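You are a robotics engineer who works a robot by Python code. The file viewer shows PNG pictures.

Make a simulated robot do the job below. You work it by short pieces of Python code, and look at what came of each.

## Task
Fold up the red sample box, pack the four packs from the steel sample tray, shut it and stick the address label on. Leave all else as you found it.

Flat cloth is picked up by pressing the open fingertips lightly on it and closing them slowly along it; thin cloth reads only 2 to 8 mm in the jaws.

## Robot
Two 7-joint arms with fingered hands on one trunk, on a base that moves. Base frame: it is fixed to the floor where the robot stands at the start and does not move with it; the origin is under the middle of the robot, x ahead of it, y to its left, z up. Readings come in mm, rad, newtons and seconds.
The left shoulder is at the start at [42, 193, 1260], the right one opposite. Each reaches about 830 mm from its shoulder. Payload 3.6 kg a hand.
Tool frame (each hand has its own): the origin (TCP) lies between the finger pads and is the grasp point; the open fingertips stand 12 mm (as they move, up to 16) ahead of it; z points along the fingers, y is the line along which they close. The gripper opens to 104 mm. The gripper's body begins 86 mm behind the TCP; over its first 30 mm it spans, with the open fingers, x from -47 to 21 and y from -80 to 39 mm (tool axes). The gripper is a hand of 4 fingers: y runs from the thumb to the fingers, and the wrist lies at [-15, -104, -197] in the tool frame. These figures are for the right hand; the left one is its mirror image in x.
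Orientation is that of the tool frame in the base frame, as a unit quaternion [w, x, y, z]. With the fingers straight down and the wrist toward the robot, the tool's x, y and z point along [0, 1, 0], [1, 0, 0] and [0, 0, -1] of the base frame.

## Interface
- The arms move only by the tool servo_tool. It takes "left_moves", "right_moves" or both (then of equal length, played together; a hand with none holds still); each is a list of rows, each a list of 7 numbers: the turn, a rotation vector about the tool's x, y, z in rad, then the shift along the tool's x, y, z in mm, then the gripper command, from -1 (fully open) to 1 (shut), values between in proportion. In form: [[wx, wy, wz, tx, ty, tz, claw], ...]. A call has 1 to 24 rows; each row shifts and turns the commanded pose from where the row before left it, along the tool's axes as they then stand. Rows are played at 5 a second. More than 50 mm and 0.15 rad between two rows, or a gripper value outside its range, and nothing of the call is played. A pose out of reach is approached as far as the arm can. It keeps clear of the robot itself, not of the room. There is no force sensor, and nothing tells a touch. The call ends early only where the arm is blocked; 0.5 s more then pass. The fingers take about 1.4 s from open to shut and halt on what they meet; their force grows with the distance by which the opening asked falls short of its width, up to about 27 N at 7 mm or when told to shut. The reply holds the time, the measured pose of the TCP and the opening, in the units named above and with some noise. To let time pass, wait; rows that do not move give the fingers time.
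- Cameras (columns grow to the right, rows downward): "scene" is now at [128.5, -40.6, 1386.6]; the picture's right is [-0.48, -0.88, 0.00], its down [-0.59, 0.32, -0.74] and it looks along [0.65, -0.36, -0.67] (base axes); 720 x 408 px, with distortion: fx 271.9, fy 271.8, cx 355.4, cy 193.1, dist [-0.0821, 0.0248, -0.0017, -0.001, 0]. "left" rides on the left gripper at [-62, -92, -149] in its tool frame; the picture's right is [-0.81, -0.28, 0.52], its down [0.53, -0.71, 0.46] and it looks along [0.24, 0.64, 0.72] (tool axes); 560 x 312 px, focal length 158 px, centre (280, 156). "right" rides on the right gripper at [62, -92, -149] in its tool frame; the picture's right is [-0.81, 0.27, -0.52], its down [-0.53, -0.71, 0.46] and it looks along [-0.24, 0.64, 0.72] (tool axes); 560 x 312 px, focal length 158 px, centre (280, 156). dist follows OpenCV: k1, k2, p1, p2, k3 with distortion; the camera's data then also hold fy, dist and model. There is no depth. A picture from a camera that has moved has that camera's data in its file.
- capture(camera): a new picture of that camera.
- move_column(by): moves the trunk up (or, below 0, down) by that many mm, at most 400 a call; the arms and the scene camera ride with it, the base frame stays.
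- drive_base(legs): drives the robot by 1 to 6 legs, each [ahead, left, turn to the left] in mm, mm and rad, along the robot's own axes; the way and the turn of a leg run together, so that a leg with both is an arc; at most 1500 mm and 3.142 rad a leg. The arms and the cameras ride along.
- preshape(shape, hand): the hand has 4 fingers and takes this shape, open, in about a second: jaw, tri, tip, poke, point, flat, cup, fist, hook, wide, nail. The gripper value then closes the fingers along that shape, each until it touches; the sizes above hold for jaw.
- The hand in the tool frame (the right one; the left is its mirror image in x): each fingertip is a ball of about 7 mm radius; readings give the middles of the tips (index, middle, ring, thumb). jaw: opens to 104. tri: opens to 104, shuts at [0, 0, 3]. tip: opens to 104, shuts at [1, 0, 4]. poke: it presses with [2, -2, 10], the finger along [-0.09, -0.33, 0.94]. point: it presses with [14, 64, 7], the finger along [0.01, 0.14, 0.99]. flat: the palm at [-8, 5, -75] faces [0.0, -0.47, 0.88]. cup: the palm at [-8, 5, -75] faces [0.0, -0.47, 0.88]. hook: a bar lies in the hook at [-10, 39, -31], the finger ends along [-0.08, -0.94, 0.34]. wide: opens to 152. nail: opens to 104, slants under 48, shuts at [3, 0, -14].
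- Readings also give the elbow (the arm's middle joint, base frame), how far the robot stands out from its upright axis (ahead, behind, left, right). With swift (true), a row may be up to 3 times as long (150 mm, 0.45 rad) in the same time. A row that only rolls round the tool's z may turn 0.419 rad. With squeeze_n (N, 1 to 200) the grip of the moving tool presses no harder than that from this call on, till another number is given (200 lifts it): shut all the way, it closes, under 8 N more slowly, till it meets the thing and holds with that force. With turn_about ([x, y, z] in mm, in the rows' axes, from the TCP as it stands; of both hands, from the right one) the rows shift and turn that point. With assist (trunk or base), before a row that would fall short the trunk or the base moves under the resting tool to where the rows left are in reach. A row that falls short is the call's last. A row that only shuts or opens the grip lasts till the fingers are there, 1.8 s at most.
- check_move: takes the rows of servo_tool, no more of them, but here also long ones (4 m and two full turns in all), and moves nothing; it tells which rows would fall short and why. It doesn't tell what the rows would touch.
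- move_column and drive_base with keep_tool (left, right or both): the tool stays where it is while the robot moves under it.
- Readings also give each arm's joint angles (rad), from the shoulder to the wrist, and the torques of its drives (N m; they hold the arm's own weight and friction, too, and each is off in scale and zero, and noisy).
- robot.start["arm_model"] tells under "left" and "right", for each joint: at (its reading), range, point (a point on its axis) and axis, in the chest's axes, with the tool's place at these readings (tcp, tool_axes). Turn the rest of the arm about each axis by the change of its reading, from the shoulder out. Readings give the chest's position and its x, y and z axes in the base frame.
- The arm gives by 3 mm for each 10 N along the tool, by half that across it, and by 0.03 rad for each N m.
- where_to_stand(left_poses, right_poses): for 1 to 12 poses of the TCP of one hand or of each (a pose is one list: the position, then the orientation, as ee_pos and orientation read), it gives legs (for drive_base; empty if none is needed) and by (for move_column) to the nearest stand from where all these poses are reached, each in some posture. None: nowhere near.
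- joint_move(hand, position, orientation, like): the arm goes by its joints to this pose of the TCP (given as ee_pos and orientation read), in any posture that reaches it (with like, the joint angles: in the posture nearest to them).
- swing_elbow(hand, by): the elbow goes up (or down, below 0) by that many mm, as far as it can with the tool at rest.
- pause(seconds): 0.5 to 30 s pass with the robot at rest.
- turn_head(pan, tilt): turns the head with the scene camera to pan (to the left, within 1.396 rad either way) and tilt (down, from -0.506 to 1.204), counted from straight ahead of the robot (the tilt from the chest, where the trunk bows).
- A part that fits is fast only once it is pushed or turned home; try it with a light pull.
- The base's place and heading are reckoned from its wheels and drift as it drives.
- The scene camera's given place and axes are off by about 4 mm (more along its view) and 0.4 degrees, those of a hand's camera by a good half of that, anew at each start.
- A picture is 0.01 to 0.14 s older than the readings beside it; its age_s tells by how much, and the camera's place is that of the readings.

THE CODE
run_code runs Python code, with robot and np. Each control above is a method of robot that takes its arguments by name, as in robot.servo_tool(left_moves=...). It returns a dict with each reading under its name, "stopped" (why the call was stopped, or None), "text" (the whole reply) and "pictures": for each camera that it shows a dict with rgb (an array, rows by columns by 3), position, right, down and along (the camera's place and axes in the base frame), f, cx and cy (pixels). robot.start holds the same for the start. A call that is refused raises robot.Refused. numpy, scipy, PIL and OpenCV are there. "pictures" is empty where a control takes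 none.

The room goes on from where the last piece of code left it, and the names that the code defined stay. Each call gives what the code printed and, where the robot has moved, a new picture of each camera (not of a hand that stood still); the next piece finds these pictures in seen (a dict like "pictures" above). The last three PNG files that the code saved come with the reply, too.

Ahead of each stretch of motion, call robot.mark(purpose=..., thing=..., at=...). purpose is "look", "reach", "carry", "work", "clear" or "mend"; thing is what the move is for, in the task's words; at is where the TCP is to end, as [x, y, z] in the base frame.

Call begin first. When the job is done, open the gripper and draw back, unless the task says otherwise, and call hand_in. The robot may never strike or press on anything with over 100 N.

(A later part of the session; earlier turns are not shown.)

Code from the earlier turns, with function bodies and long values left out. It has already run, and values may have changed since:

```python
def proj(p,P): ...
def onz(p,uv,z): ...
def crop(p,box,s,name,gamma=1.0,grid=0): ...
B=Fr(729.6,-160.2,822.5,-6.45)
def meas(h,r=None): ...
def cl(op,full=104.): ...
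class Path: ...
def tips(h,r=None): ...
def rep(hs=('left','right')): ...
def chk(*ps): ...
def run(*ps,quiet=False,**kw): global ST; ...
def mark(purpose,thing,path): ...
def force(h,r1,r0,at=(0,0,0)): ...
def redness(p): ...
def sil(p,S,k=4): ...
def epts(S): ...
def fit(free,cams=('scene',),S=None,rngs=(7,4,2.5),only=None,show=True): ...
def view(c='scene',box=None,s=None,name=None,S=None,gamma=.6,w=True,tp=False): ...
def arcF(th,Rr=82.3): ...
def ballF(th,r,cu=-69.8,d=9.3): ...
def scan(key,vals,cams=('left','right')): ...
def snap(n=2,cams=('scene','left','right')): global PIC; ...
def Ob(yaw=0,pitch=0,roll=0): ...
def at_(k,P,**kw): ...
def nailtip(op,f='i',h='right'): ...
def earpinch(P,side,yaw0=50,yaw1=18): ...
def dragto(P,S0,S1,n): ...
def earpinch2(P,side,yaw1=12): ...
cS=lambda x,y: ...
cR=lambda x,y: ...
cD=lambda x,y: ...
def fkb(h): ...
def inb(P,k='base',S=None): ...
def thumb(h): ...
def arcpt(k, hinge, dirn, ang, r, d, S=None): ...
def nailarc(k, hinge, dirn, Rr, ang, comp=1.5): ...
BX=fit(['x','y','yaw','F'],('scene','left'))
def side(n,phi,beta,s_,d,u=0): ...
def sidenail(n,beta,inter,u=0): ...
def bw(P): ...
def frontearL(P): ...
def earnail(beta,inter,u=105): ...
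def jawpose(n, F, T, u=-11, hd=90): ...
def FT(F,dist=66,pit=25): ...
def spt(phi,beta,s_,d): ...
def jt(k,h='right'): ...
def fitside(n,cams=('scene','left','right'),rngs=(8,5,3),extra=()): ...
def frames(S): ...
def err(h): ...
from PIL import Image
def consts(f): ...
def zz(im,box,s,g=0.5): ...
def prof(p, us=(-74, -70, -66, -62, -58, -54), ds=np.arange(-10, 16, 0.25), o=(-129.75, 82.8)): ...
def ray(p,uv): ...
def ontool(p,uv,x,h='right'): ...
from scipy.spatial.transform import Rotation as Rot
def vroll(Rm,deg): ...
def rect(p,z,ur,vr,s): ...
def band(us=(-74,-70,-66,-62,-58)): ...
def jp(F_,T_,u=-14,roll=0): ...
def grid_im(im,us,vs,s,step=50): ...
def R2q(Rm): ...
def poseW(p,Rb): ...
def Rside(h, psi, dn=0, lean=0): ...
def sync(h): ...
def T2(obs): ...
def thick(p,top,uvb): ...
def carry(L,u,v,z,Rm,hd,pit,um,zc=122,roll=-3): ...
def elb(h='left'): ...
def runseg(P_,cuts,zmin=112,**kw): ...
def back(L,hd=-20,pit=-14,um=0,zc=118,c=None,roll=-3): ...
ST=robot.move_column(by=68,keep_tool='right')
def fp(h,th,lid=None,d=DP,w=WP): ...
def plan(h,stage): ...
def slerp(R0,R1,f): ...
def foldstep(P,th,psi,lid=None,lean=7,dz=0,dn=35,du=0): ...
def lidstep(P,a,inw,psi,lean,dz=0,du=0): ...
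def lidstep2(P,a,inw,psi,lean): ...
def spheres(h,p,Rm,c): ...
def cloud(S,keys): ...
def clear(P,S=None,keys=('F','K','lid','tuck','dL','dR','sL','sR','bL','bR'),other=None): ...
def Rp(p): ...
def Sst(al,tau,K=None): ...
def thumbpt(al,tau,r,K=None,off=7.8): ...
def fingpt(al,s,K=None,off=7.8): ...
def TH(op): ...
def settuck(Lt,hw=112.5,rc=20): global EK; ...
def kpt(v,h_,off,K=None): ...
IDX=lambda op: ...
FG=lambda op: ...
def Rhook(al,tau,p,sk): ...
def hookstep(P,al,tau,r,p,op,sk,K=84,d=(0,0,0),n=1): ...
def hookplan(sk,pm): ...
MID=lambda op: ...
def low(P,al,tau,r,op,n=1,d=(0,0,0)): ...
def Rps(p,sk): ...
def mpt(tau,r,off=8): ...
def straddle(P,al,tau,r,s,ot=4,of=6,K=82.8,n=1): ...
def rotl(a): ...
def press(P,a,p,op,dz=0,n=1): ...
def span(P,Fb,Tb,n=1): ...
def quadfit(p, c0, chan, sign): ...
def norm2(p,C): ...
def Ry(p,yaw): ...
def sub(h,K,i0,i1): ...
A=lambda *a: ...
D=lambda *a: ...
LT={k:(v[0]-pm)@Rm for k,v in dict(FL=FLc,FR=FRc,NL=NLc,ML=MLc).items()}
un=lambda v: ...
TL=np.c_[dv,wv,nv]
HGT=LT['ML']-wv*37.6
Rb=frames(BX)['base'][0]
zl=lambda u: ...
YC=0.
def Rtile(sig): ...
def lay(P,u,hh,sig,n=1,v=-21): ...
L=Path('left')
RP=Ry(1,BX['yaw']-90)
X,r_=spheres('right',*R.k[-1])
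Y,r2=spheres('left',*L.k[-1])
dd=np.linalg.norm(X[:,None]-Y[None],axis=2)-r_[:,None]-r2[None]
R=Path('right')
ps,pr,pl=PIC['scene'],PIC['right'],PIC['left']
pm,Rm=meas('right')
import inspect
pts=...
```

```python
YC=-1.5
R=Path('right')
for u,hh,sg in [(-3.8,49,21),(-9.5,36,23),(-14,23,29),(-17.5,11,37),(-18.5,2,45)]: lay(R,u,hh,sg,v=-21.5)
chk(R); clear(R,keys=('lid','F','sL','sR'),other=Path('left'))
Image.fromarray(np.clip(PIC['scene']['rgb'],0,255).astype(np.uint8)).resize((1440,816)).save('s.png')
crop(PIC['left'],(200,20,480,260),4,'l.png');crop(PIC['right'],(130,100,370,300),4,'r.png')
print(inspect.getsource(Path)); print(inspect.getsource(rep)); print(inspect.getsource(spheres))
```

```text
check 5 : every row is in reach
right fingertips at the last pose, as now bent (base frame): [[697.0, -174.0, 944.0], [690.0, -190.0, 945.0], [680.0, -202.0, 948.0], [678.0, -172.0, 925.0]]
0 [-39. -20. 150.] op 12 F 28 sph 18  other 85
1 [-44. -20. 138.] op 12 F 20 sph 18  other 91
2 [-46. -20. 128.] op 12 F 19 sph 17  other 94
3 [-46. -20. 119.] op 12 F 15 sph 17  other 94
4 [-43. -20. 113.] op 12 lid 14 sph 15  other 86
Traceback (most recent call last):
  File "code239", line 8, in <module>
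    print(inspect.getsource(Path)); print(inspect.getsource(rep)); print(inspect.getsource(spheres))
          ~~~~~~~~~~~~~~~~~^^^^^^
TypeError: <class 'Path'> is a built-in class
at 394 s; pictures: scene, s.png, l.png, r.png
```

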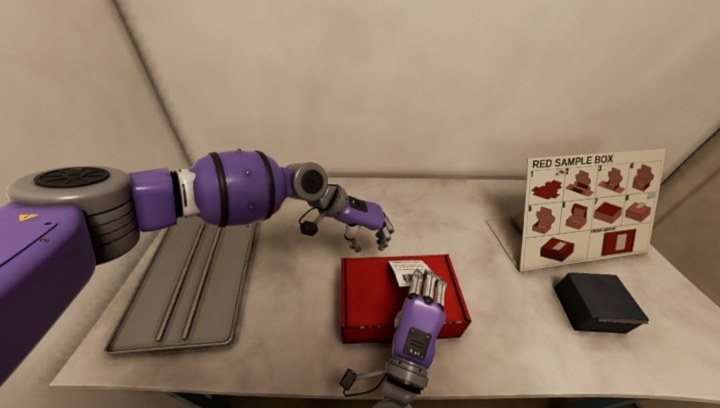

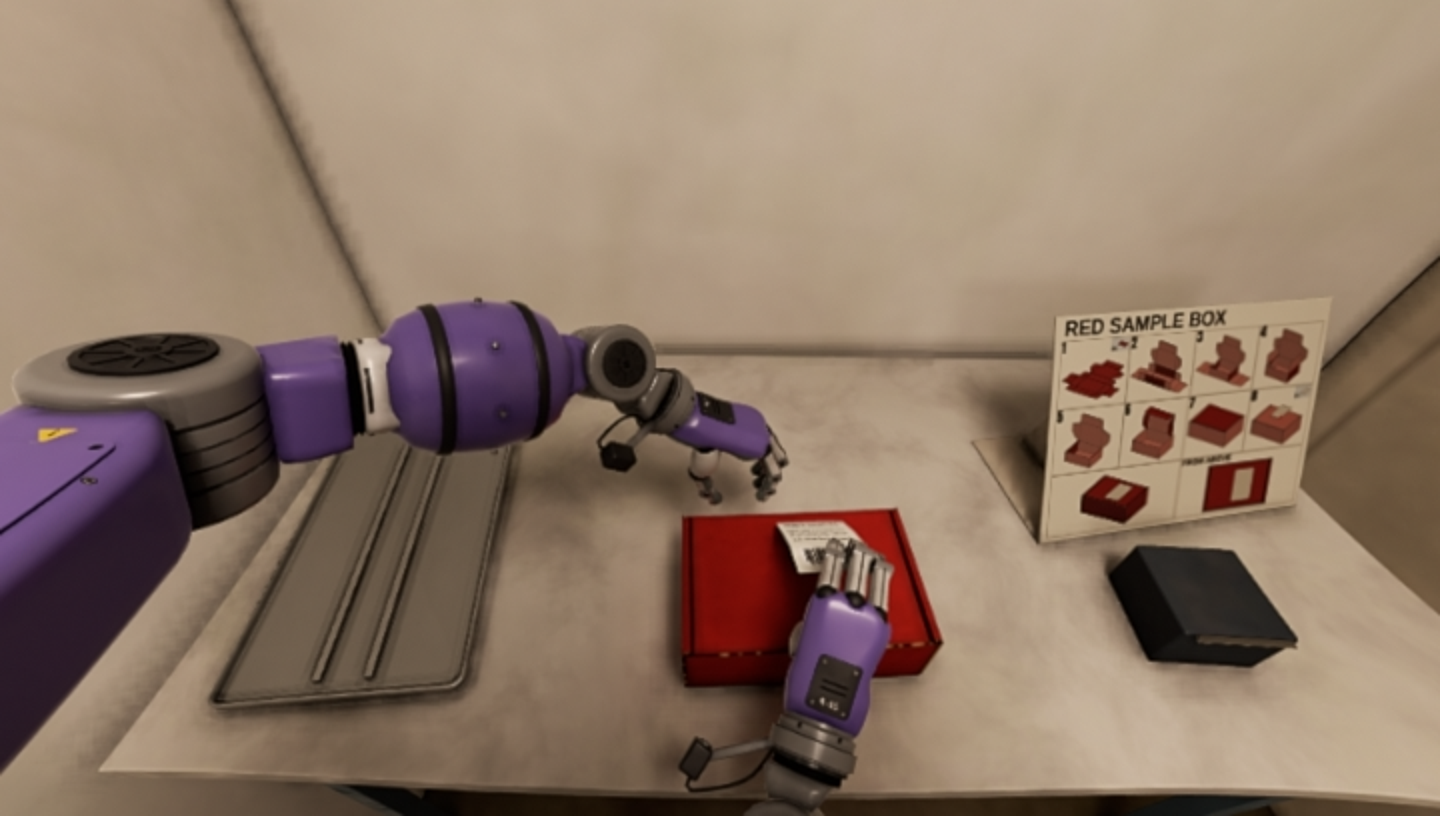

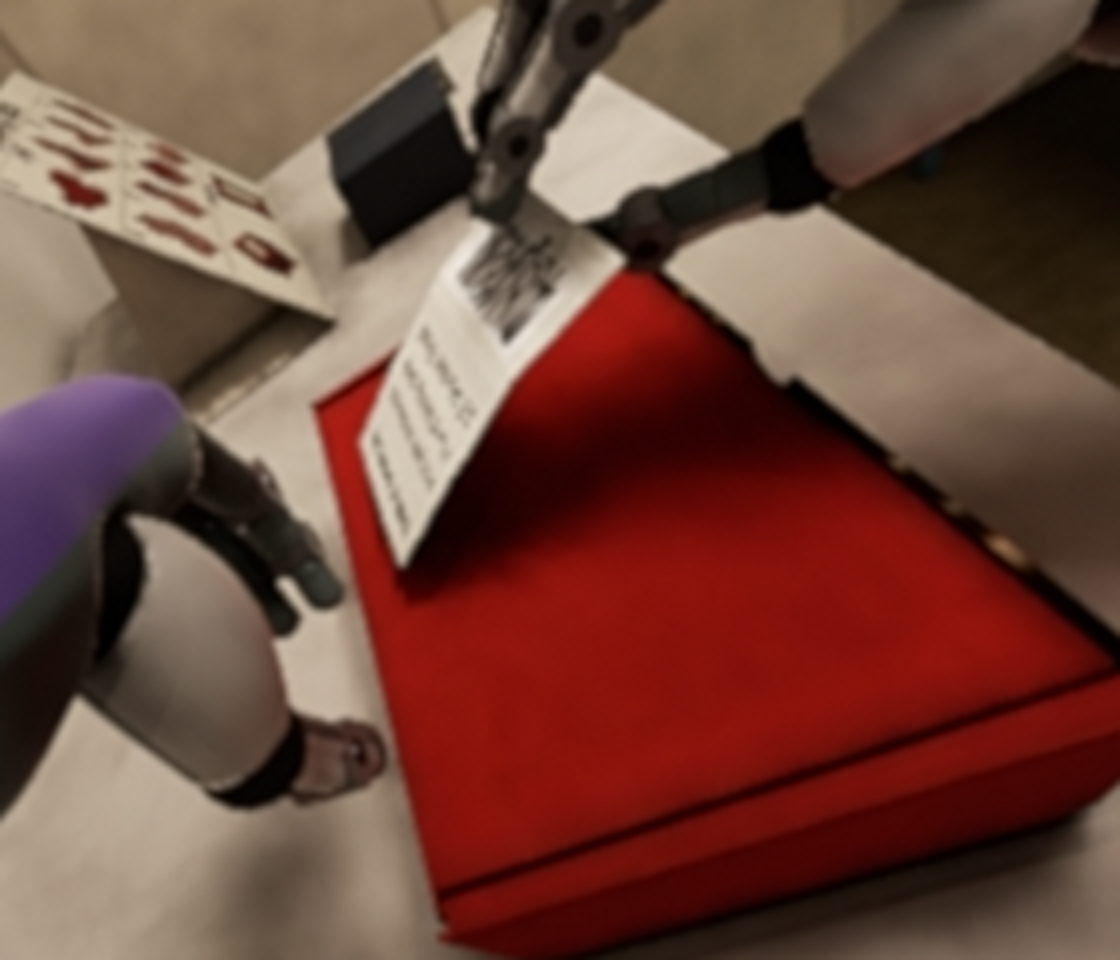

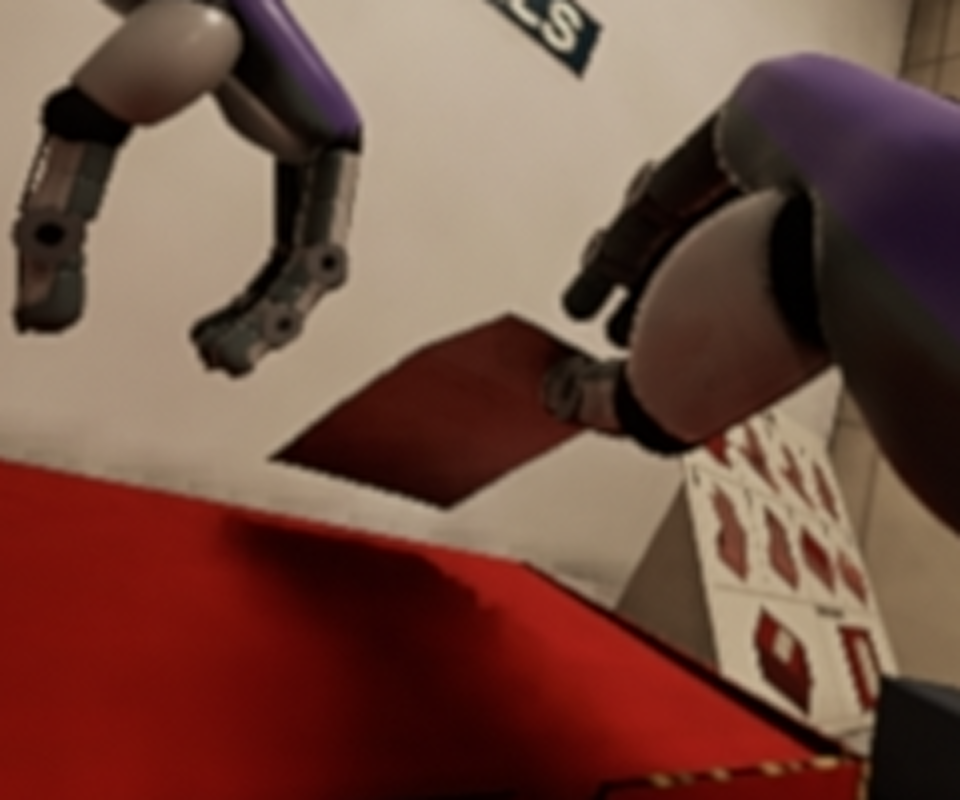

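```python
R=Path('right')
for u,hh,sg in [(-3.8,49,21),(-9.5,36,23),(-14,23,29),(-17.5,11,37),(-18.5,2,45)]: lay(R,u,hh,sg,v=-21.5)
mark('carry','address label',R); run(R)
snap(2); ps,pl,pr=PIC['scene'],PIC['left'],PIC['right']
crop(ps,(335,225,485,345),7,'s.png',grid=10);crop(pl,(260,70,440,240),6,'l.png',grid=10);crop(pr,(170,110,330,260),6,'r.png',grid=10,gamma=.8)
```

```text
t 395.6 stopped None chest [328.9, -24.8, 1313.3]
right tcp [-43.58 -18.61 114.5 ] err [-0.23  1.68  1.83] rot [ 0.1  -0.19  0.06] op 11.2 jaw
   tips [[-31.0, -16.5, 121.4], [-36.5, -32.5, 122.4], [-44.6, -45.9, 124.7], [-50.0, -16.2, 101.5]] 
   local [[6.2, 12.6, 3.8], [-10.7, 13.3, 3.7], [-26.2, 12.9, 0.2], [0.3, -14.3, 3.3]] 
   q [0.103, 0.443, -1.054, 1.974, 1.822, 1.475, -1.597] tq [2.19, -0.14, 0.66, 8.17, -1.08, -0.11, 0.24] elbow [-382. -215.  197.]
at 396 s; pictures: scene, right, s.png, l.png, r.png
```

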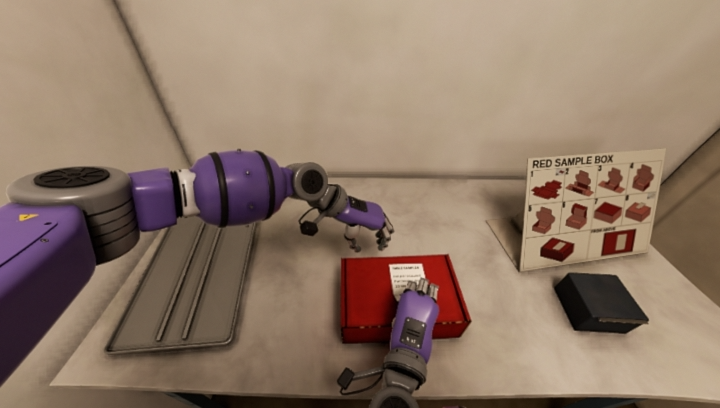

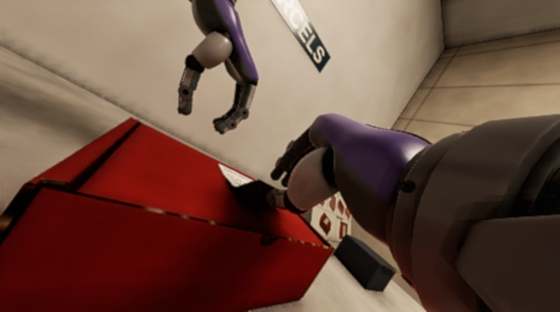

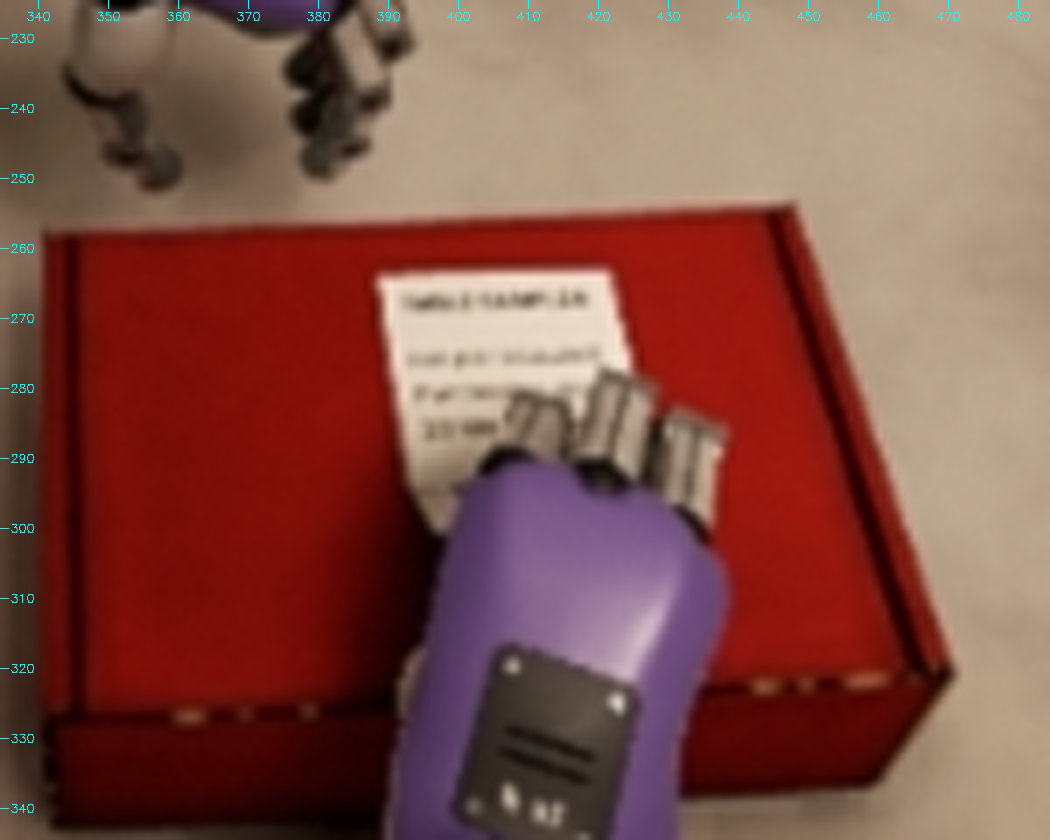

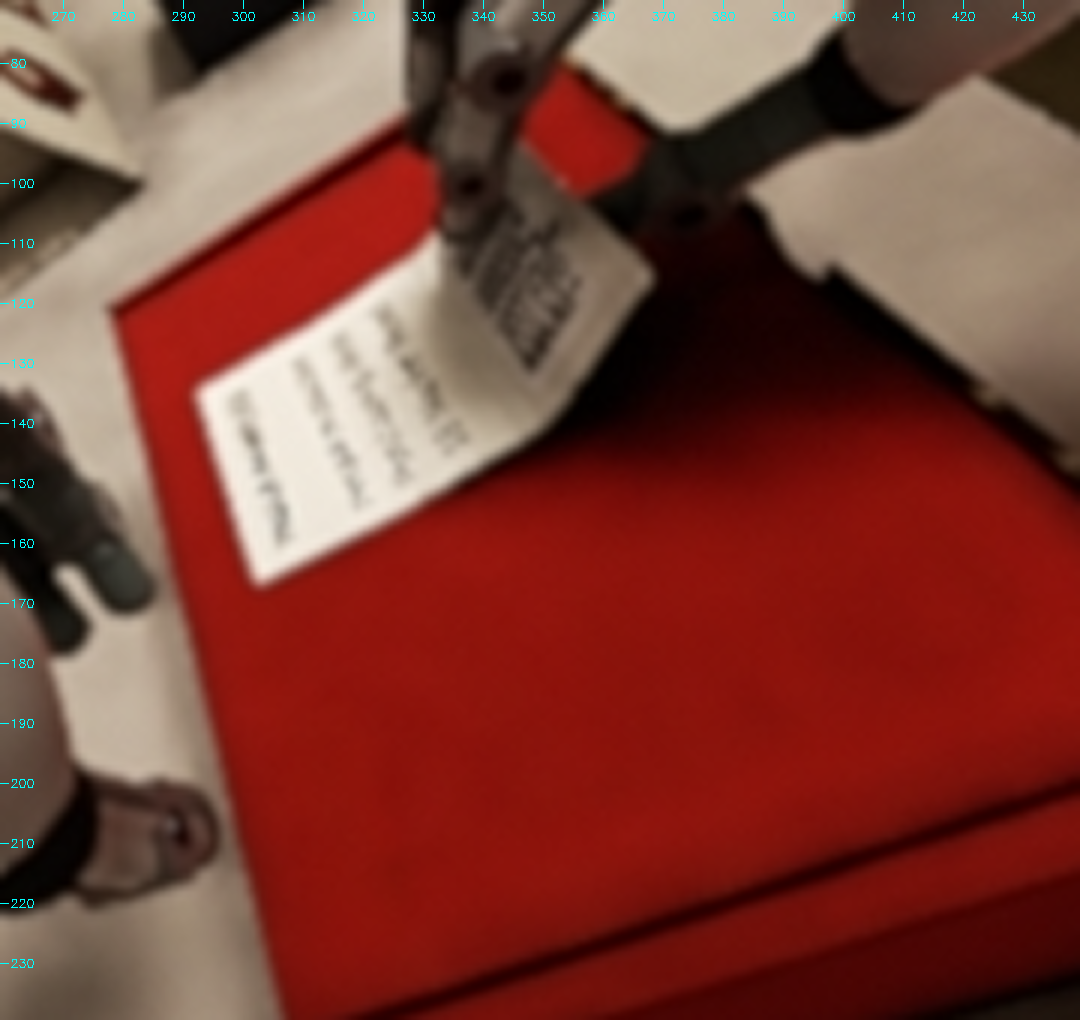

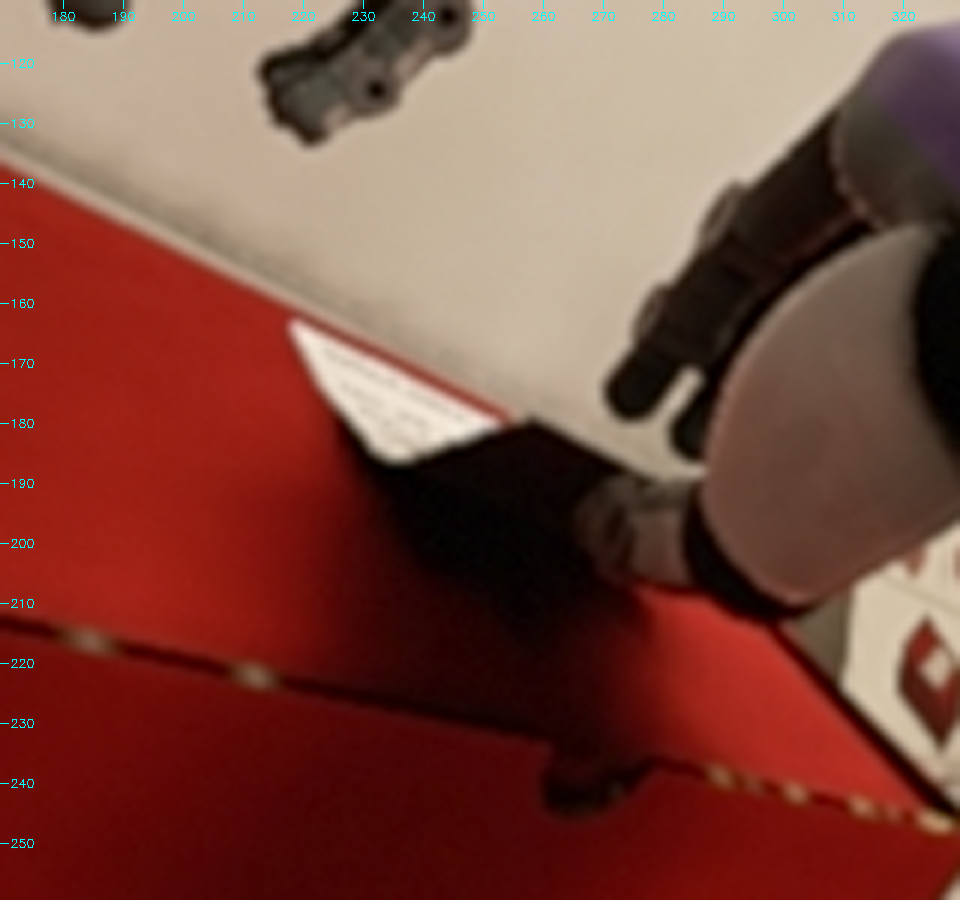

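```python
PL10=dict(PIC)
pts={'FL':[(ps,A(388.3,263.8)),(pl,A(302,167.3)),(pr,A(217.3,162.5))],
'FR':[(ps,A(421.7,263)),(pl,A(291.5,134.3))],
'NL':[(pl,A(368.7,115.5)),(pr,A(257.5,179))],
'ML':[(pl,A(349.5,141.5)),(pr,A(234,186.7)),(ps,A(394,296))],
'RR':[(ps,A(448,253.8)),(pl,A(277.5,120.5))]}
for k,v in pts.items():
    r=T2(v); print(k,inb(r[0]).round(1),r[1])
zt=B.w(bw((0,0,84)))[2]
for k,uv in dict(FL=(388.3,263.8),FR=(421.7,263),RR=(448,253.8),RL=(341,257.7),FRt=(470.7,320.5)).items():
    print(k,inb(B.b(onz(ps,A(*uv),zt)[0])).round(1))
for k,uv in dict(FL=(302,167.3),FR=(291.5,134.3),RR=(277.5,120.5)).items():
    print(k,inb(B.b(onz(pl,A(*uv),zt)[0])).round(1))
RP=Ry(1,BX['yaw']-90)
for op in (36,2):
    print(op,[ (Rb.T@RP@np.array(t)).round(1) for t in [TH(op)]], FG(op))
```

```text
FL [62.2 17.7 83.2] [[-0.2, -0.4], [0.6, 0.4], [0.6, 0.2]]
FR [ 60.9 -61.1  84.1] [[0.2, -0.8], [1.0, 0.2]]
NL [-43.3  15.8 111.8] [[0.1, 0.4], [0.4, -0.1]]
ML [-15.3  15.4  83.8] [[2.0, -0.5], [0.1, 1.8], [-0.2, -1.9]]
RR [  83.3 -130.5   82.3] [[0.0, -0.3], [0.3, 0.0]]
FL [60.6 17.6 84. ]
FR [ 58.9 -60.3  84. ]
RR [  81.3 -129.4   84. ]
RL [ 82.  126.4  84. ]
FRt [ -80.7 -129.4   84. ]
FL [62.5 17.1 84. ]
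FR [ 62.6 -63.1  84. ]
RR [  83.3 -128.6   84. ]
36 [array([-0. , 25.9, -3.2])] [ 0.  25.3  4.2]
2 [array([-0. ,  9. , -2.9])] [0.  8.3 4.2]
at 396 s; pictures: none, as the robot has not moved
```

```python
VL=-23.0
def lp(u,dz,v=VL): return bw((u+3,v,zl(u)+11+dz))
L=Path('left')
L.to(bw((62,22,124)),slerp(L.R,RP,.5) if False else Ry(3.5,BX['yaw']-87.5),cl(36),n=1)
L.to(bw((48,-14,115)),RP,cl(36),n=1)
L.to(lp(40,9),RP,cl(36),n=1)
L.to(lp(40,-1),RP,cl(36),n=1)
L.to(lp(40,-8),RP,cl(36),n=1)
chk(L); clear(L,keys=('lid','F','sL','sR'),other=Path('right'))
print(np.round(L.rows(),2))
```

```text
check 5 : every row is in reach
left fingertips at the last pose, as now bent (base frame): [[756.0, -207.0, 906.0], [773.0, -208.0, 906.0], [790.0, -210.0, 910.0], [764.0, -156.0, 906.0]]
0 [ 53.  26. 125.] op 36 lid 31 sph 15  other 63
1 [ 41. -10. 116.] op 36 lid 22 sph 5  other 54
2 [ 36. -20. 104.] op 36 lid 10 sph 5  other 48
3 [ 36. -20.  94.] op 36 lid -0 sph 5  other 46
4 [ 36. -20.  87.] op 36 lid -6 sph 0  other 44
[[  0.04  -0.     0.05 -19.07  36.56   7.86   0.31]
 [  0.04  -0.     0.04 -15.56  34.74  11.14   0.31]
 [ -0.     0.    -0.    -5.     8.78  12.53   0.31]
 [  0.    -0.    -0.    -0.    -0.17  10.     0.31]
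 [  0.    -0.    -0.    -0.    -0.12   7.     0.31]]
at 396 s; pictures: scene
```

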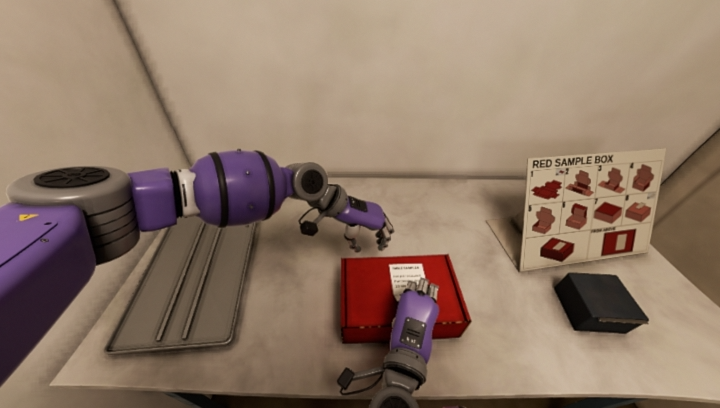

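```python
ST00=ST
mark('work','address label',L); run(L,squeeze_n=15)
print(force('left',ST,ST00)); print(inb(tips('left')).round(1) if True else '')
snap(2); ps,pl,pr=PIC['scene'],PIC['left'],PIC['right']
crop(ps,(335,225,485,345),7,'s.png',grid=10);crop(pl,(200,70,440,260),4,'l.png',grid=10);crop(pr,(150,110,330,260),6,'r.png',grid=10,gamma=.8)
```

```text
t 397.1 stopped None chest [327.4, -24.5, 1312.8]
left tcp [ 35.99 -20.99  95.2 ] err [-0.23 -1.23  8.27] rot [0.43 0.01 0.39] op 36.4 jaw
   tips [[31.0, -46.6, 91.7], [48.6, -45.3, 90.7], [65.2, -45.5, 95.6], [34.8, 6.7, 92.3]] 
   local [[-6.6, 25.2, 3.8], [11.1, 25.0, 4.8], [27.6, 26.3, -0.1], [0.5, -27.7, 2.6]] 
   q [1.447, 0.166, -1.848, 1.232, 1.848, -0.614, -0.67] tq [11.57, -0.44, 1.8, 0.57, -0.48, -0.14, 0.12] elbow [-99. 312. 399.]
(array([-0.86,  3.51, 15.73]), array([-0.31, -0.56,  0.72, -0.23, -0.25, -0.07,  0.11]))
[[ 36.3 -49.5  90.4]
 [ 54.  -49.2  89.4]
 [ 70.5 -50.3  94.3]
 [ 43.    3.5  91. ]]
at 397 s; pictures: scene, left, s.png, l.png, r.png
```

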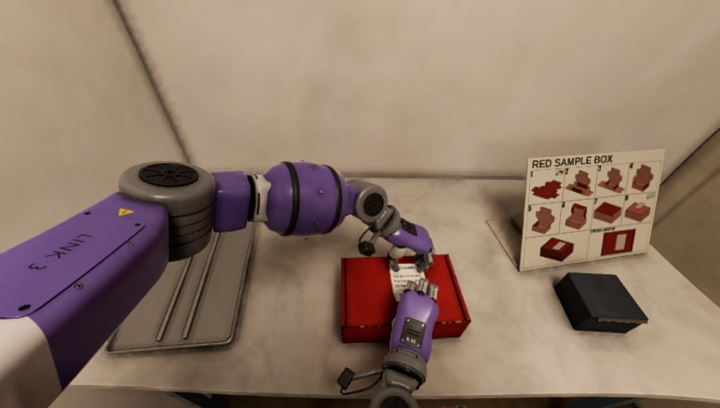

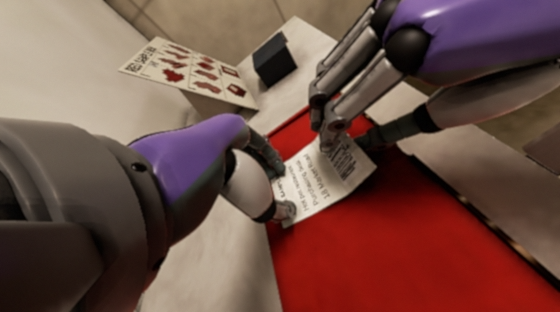

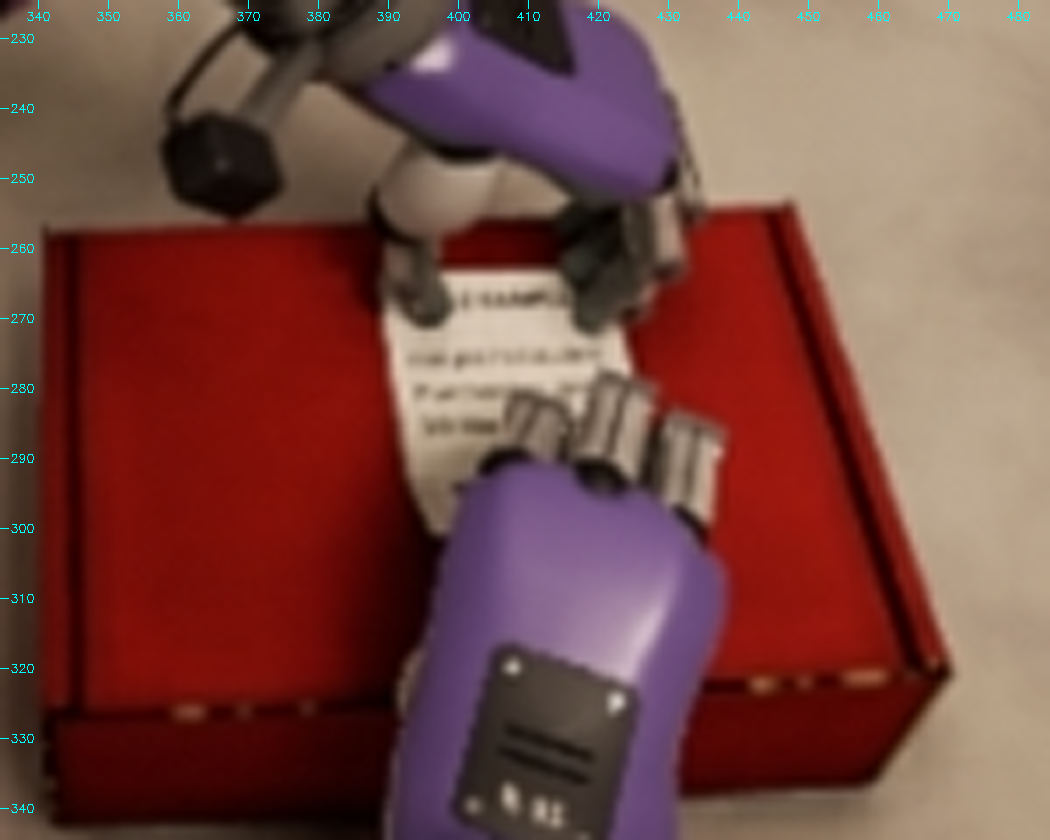

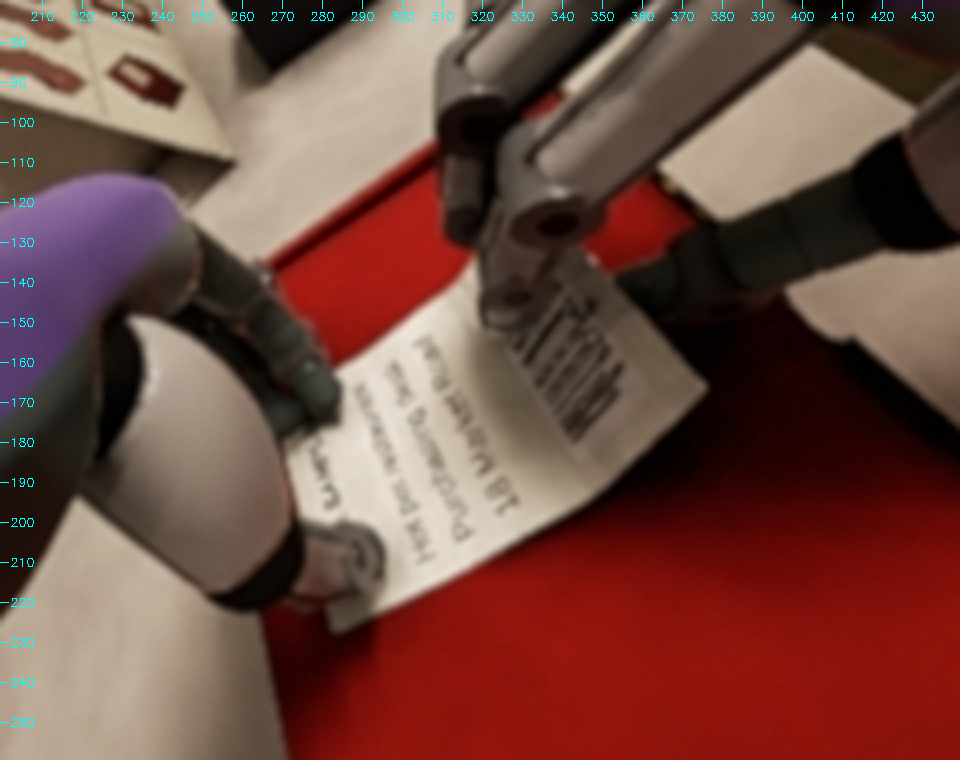

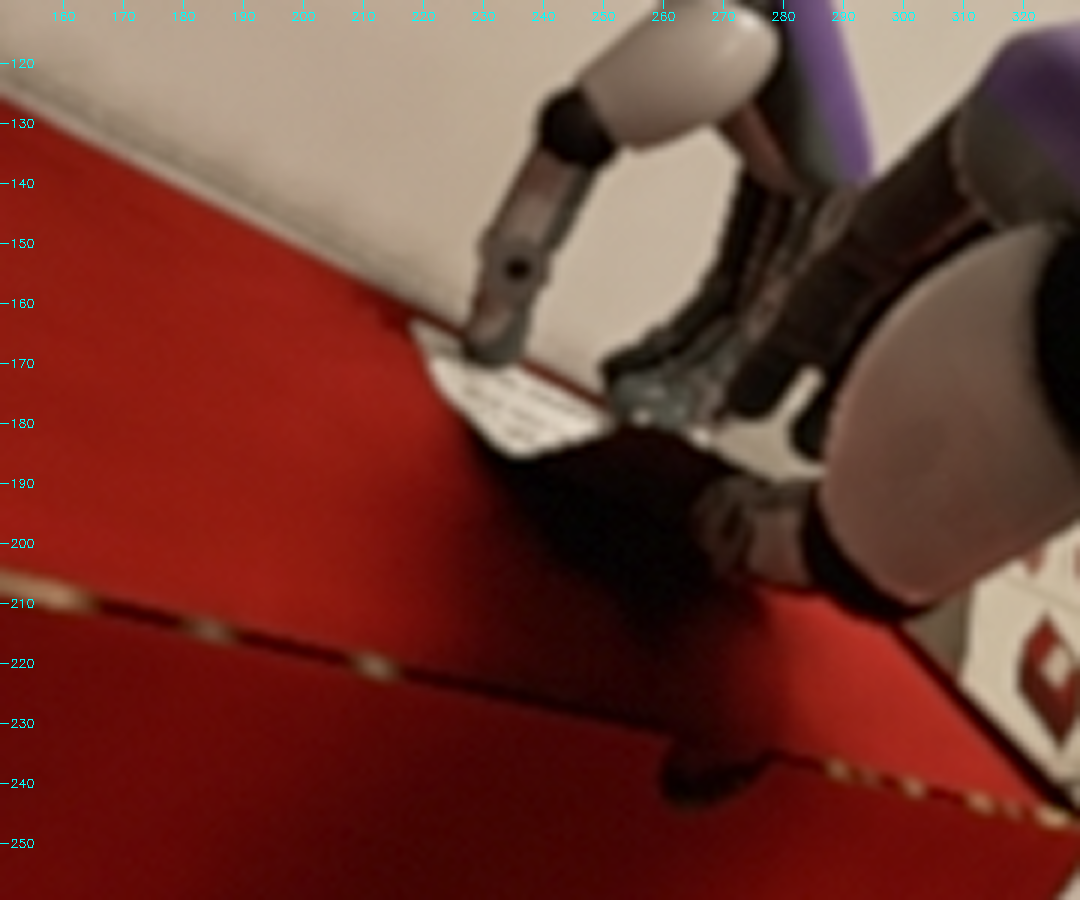

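```python
def lp(u,dz,v=-21.5): return bw((u,v,zl(u)+11+dz))
L=Path('left')
L.to(lp(42,5),RP,cl(36),n=1)
L.to(lp(40,6),RP,cl(14),n=1); L.to(lp(40,5),RP,cl(2),n=1); L.to(lp(40,3),RP,cl(2),n=1)
L.to(lp(40,-8),RP,cl(2),n=1); L.wait(1)
L.to(lp(39,6),RP,cl(2),n=1)
L.to(lp(22,8),RP,cl(26),n=1); L.to(lp(4,6),RP,cl(36),n=1); L.to(lp(2,2),RP,cl(36),n=1)
L.to(lp(2,-9),RP,cl(36),n=1); L.wait(1)
L.to(lp(2,5),RP,cl(36),n=1)
L.to(lp(2,6),RP,cl(14),n=1); L.to(lp(2,5),RP,cl(2),n=1); L.to(lp(2,2),RP,cl(2),n=1)
L.to(lp(2,-11),RP,cl(2),n=1)
chk(L); clear(L,keys=('lid','F','sL','sR'),other=Path('right'))
print(inb(tips('right')).round(1))
```

```text
check 17 : every row is in reach
left fingertips at the last pose, as now bent (base frame): [[715.0, -203.0, 902.0], [732.0, -204.0, 902.0], [749.0, -206.0, 906.0], [724.0, -152.0, 902.0]]
0 [ 35. -18. 100.] op 36 lid 6 sph 5  other 47
1 [ 33. -18. 101.] op 14 lid 7 sph 5  other 46
2 [ 33. -18. 100.] op 2 lid 5 sph 5  other 45
3 [ 33. -18.  98.] op 2 lid 3 sph 5  other 45
4 [ 33. -18.  87.] op 2 lid -7 sph 0  other 41
5 [ 33. -18.  87.] op 2 lid -7 sph 0  other 41
6 [ 32. -18. 101.] op 2 lid 7 sph 5  other 45
7 [ 15. -19. 102.] op 26 lid 9 sph 5  other 30
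8 [ -3. -20.  99.] op 36 lid 7 sph 5  other 13
9 [ -5. -21.  95.] op 36 lid 3 sph 5  other 10
10 [ -5. -21.  84.] op 36 lid -5 sph 5  other 5
11 [ -5. -21.  84.] op 36 lid -5 sph 5  other 5
12 [ -5. -21.  98.] op 36 lid 6 sph 5  other 11
13 [ -5. -21.  99.] op 14 lid 7 sph 5  other 11
14 [ -5. -21.  98.] op 2 lid 6 sph 5  other 11
15 [ -5. -21.  95.] op 2 lid 3 sph 5  other 10
16 [ -5. -21.  82.] op 2 lid -6 sph 10  other 4
[[-25.1 -17.1 119.5]
 [-31.5 -32.8 120.5]
 [-40.3 -45.8 122.8]
 [-44.1 -15.8  99.6]]
at 397 s; pictures: scene
```

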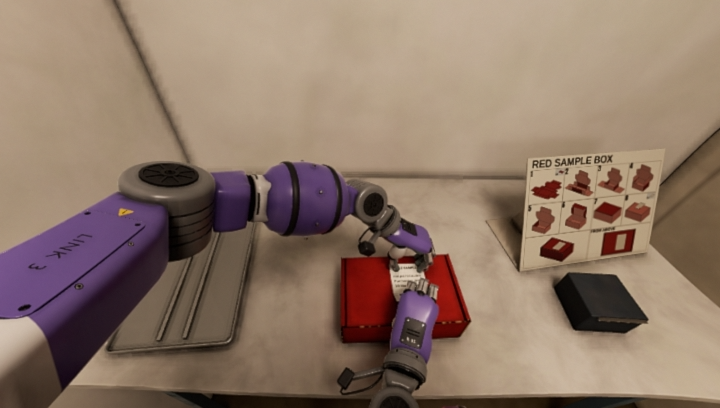

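```python
L=Path('left')
L.to(lp(42,5),RP,cl(36),n=1)
L.to(lp(40,6),RP,cl(14),n=1); L.to(lp(40,5),RP,cl(2),n=1); L.to(lp(40,3),RP,cl(2),n=1)
L.to(lp(40,-8),RP,cl(2),n=1); L.wait(1)
L.to(lp(39,6),RP,cl(2),n=1)
L.to(lp(24,8),RP,cl(26),n=1); L.to(lp(10,6),RP,cl(36),n=1); L.to(lp(8,2),RP,cl(36),n=1)
L.to(lp(8,-9),RP,cl(36),n=1); L.wait(1)
L.to(lp(8,5),RP,cl(36),n=1)
L.to(lp(8,6),RP,cl(14),n=1); L.to(lp(7,5),RP,cl(2),n=1); L.to(lp(7,2),RP,cl(2),n=1)
L.to(lp(7,-11),RP,cl(2),n=1)
STa=ST
mark('work','address label',L); run(L)
print(force('left',ST,ST00),force('right',ST,STa)); print(inb(tips('left')).round(1)); print(err('right'))
snap(2); ps,pl,pr=PIC['scene'],PIC['left'],PIC['right']
crop(ps,(335,225,485,345),7,'s.png',grid=10);crop(pl,(200,70,440,280),4,'l.png',grid=10);crop(pr,(150,110,330,260),6,'r.png',grid=10,gamma=.7)
```

```text
t 401.1 stopped None chest [327.2, -23.2, 1312.6]
left tcp [  1.35 -18.16  94.2 ] err [ 1.16  2.11 11.6 ] rot [0.43 0.01 0.39] op 0.0 jaw
   tips [[-3.9, -23.0, 90.5], [12.8, -24.1, 90.2], [29.4, -21.9, 93.4], [-1.4, -5.1, 90.4]] 
   local [[-5.5, 4.5, 3.7], [11.1, 6.6, 4.1], [27.8, 5.5, 0.9], [-1.9, -13.2, 3.7]] 
   q [1.482, 0.213, -1.916, 1.408, 1.721, -0.538, -0.478] tq [6.96, -1.44, 0.39, 0.47, -0.88, 0.0, -0.1] elbow [-97. 333. 410.]
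(array([-3.43, 10.34, 28.35]), array([-1.39,  0.13,  1.8 ,  0.5 , -0.36, -0.11,  0.  ])) (array([ 3.36, -0.5 , -1.97]), array([ 0.18, -0.37, -0.05, -0.11,  0.  ,  0.01, -0.04]))
[[  2.8 -24.   89.2]
 [ 19.4 -26.   88.9]
 [ 36.1 -24.8  92.1]
 [  6.3  -6.3  89.1]]
[-0.68  1.44  0.51]
at 401 s; pictures: scene, left, s.png, l.png, r.png
```

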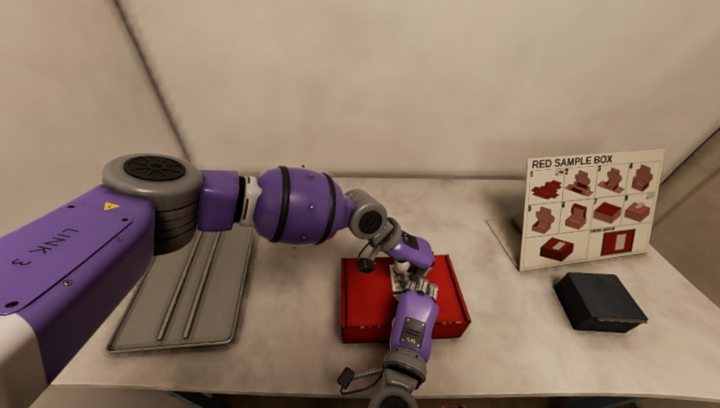

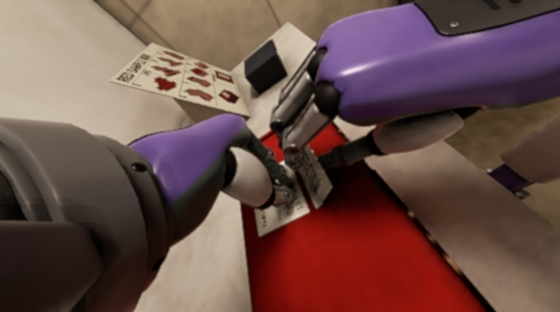

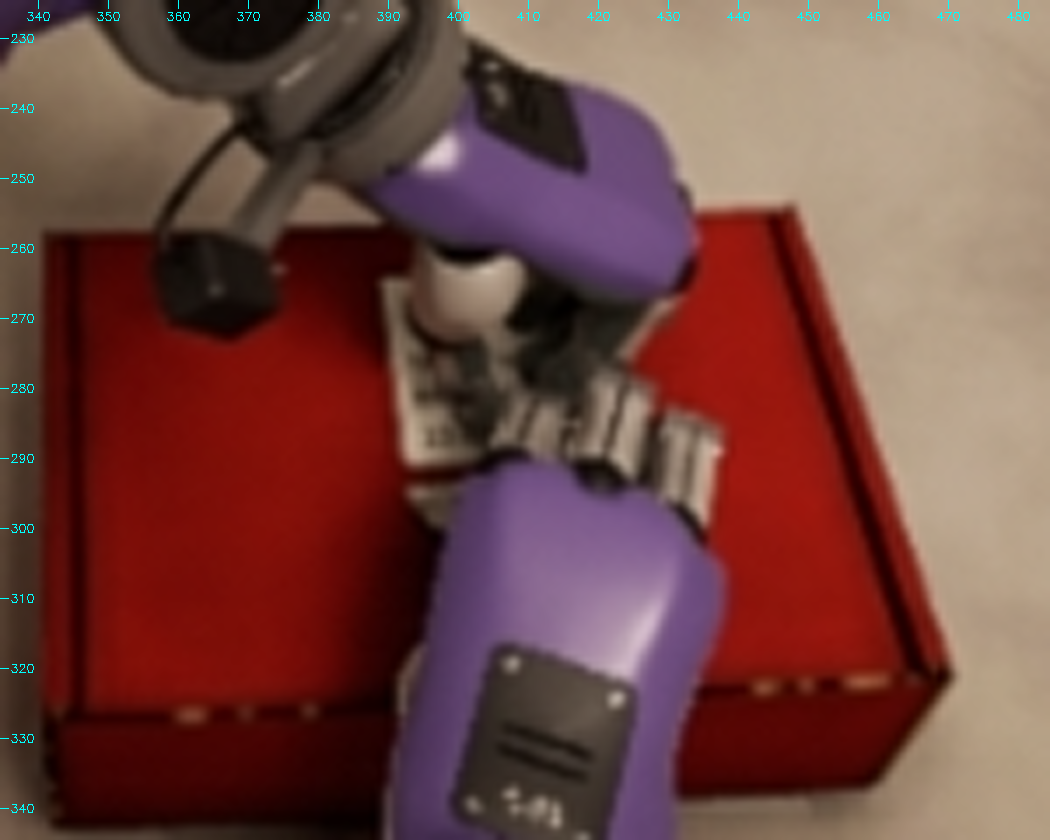

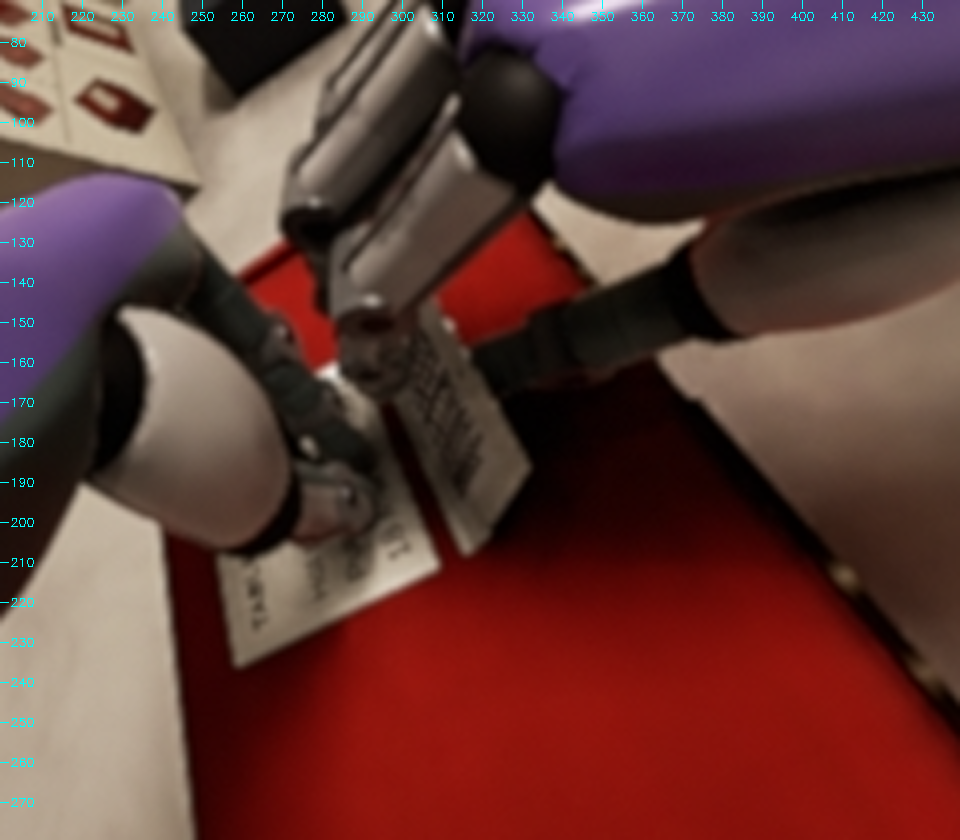

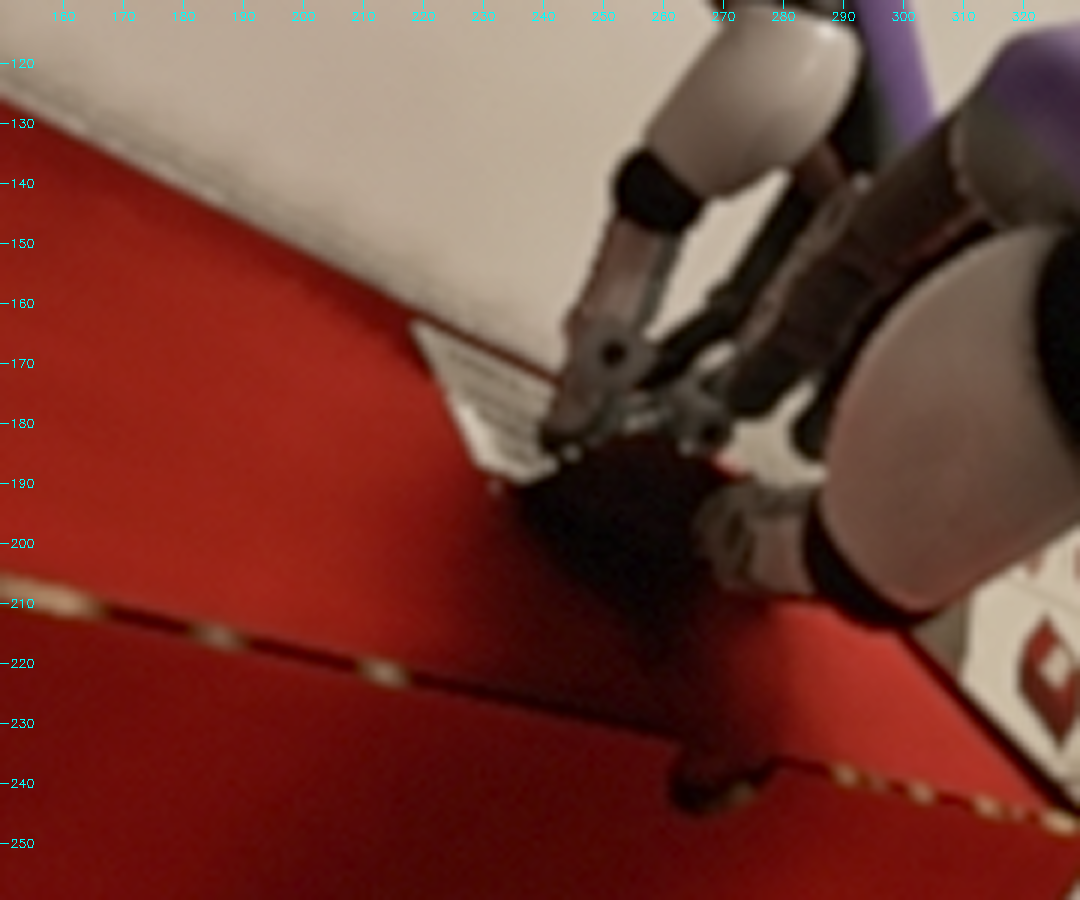

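```python
PL11=dict(PIC)
zt=B.w(bw((0,0,81.5)))[2]
for k,uv in dict(FL=(258,236.3),g0=(309.5,211.3),g1=(315.5,208.5)).items():
    print(k,inb(B.b(onz(pl,A(*uv),zt)[0])).round(1))
for k,uv in dict(FL=(388.7,264.5),g0=(392.5,291),g1=(392.7,294)).items():
    print(k,inb(B.b(onz(ps,A(*uv),zt)[0])).round(1))
pts={'NL':[(pl,A(332.3,186.3)),(pr,A(257.5,181.5))],'FL':[(pl,A(258,236.3)),(pr,A(217.5,163)),(ps,A(388.7,264.5))],
'g0':[(pl,A(309.5,211.3)),(pr,A(228.5,187)),(ps,A(392.5,291))],'g1':[(pl,A(315.5,208.5)),(pr,A(231.5,191)),(ps,A(392.7,294))]}
for k,v in pts.items():
    r=T2(v); print(k,inb(r[0]).round(1),r[1])
snap(6,('left','right'))
crop(PIC['left'],(250,130,350,245),9,'l.png',grid=10,gamma=.7);crop(PIC['right'],(205,150,305,230),10,'r.png',grid=10,gamma=.55)
```

```text
FL [61.6 16.6 81.5]
g0 [-6.6 18.  81.5]
g1 [-13.7  18.2  81.5]
FL [60.3 16.5 81.5]
g0 [-6.8 16.8 81.5]
g1 [-13.7  17.3  81.5]
NL [-42.4  15.7 107.4] [[-0.0, -1.8], [-1.5, -0.4]]
FL [61.3 17.2 81.4] [[0.4, 0.4], [0.9, 0.5], [-0.4, -0.3]]
g0 [-5.2 16.5 77.9] [[-0.4, 0.1], [0.3, 0.1], [-0.2, 0.2]]
g1 [-12.7  16.2  77.8] [[-0.4, -0.5], [-0.8, -0.6], [0.2, 0.4]]
at 401 s; pictures: l.png, r.png
```

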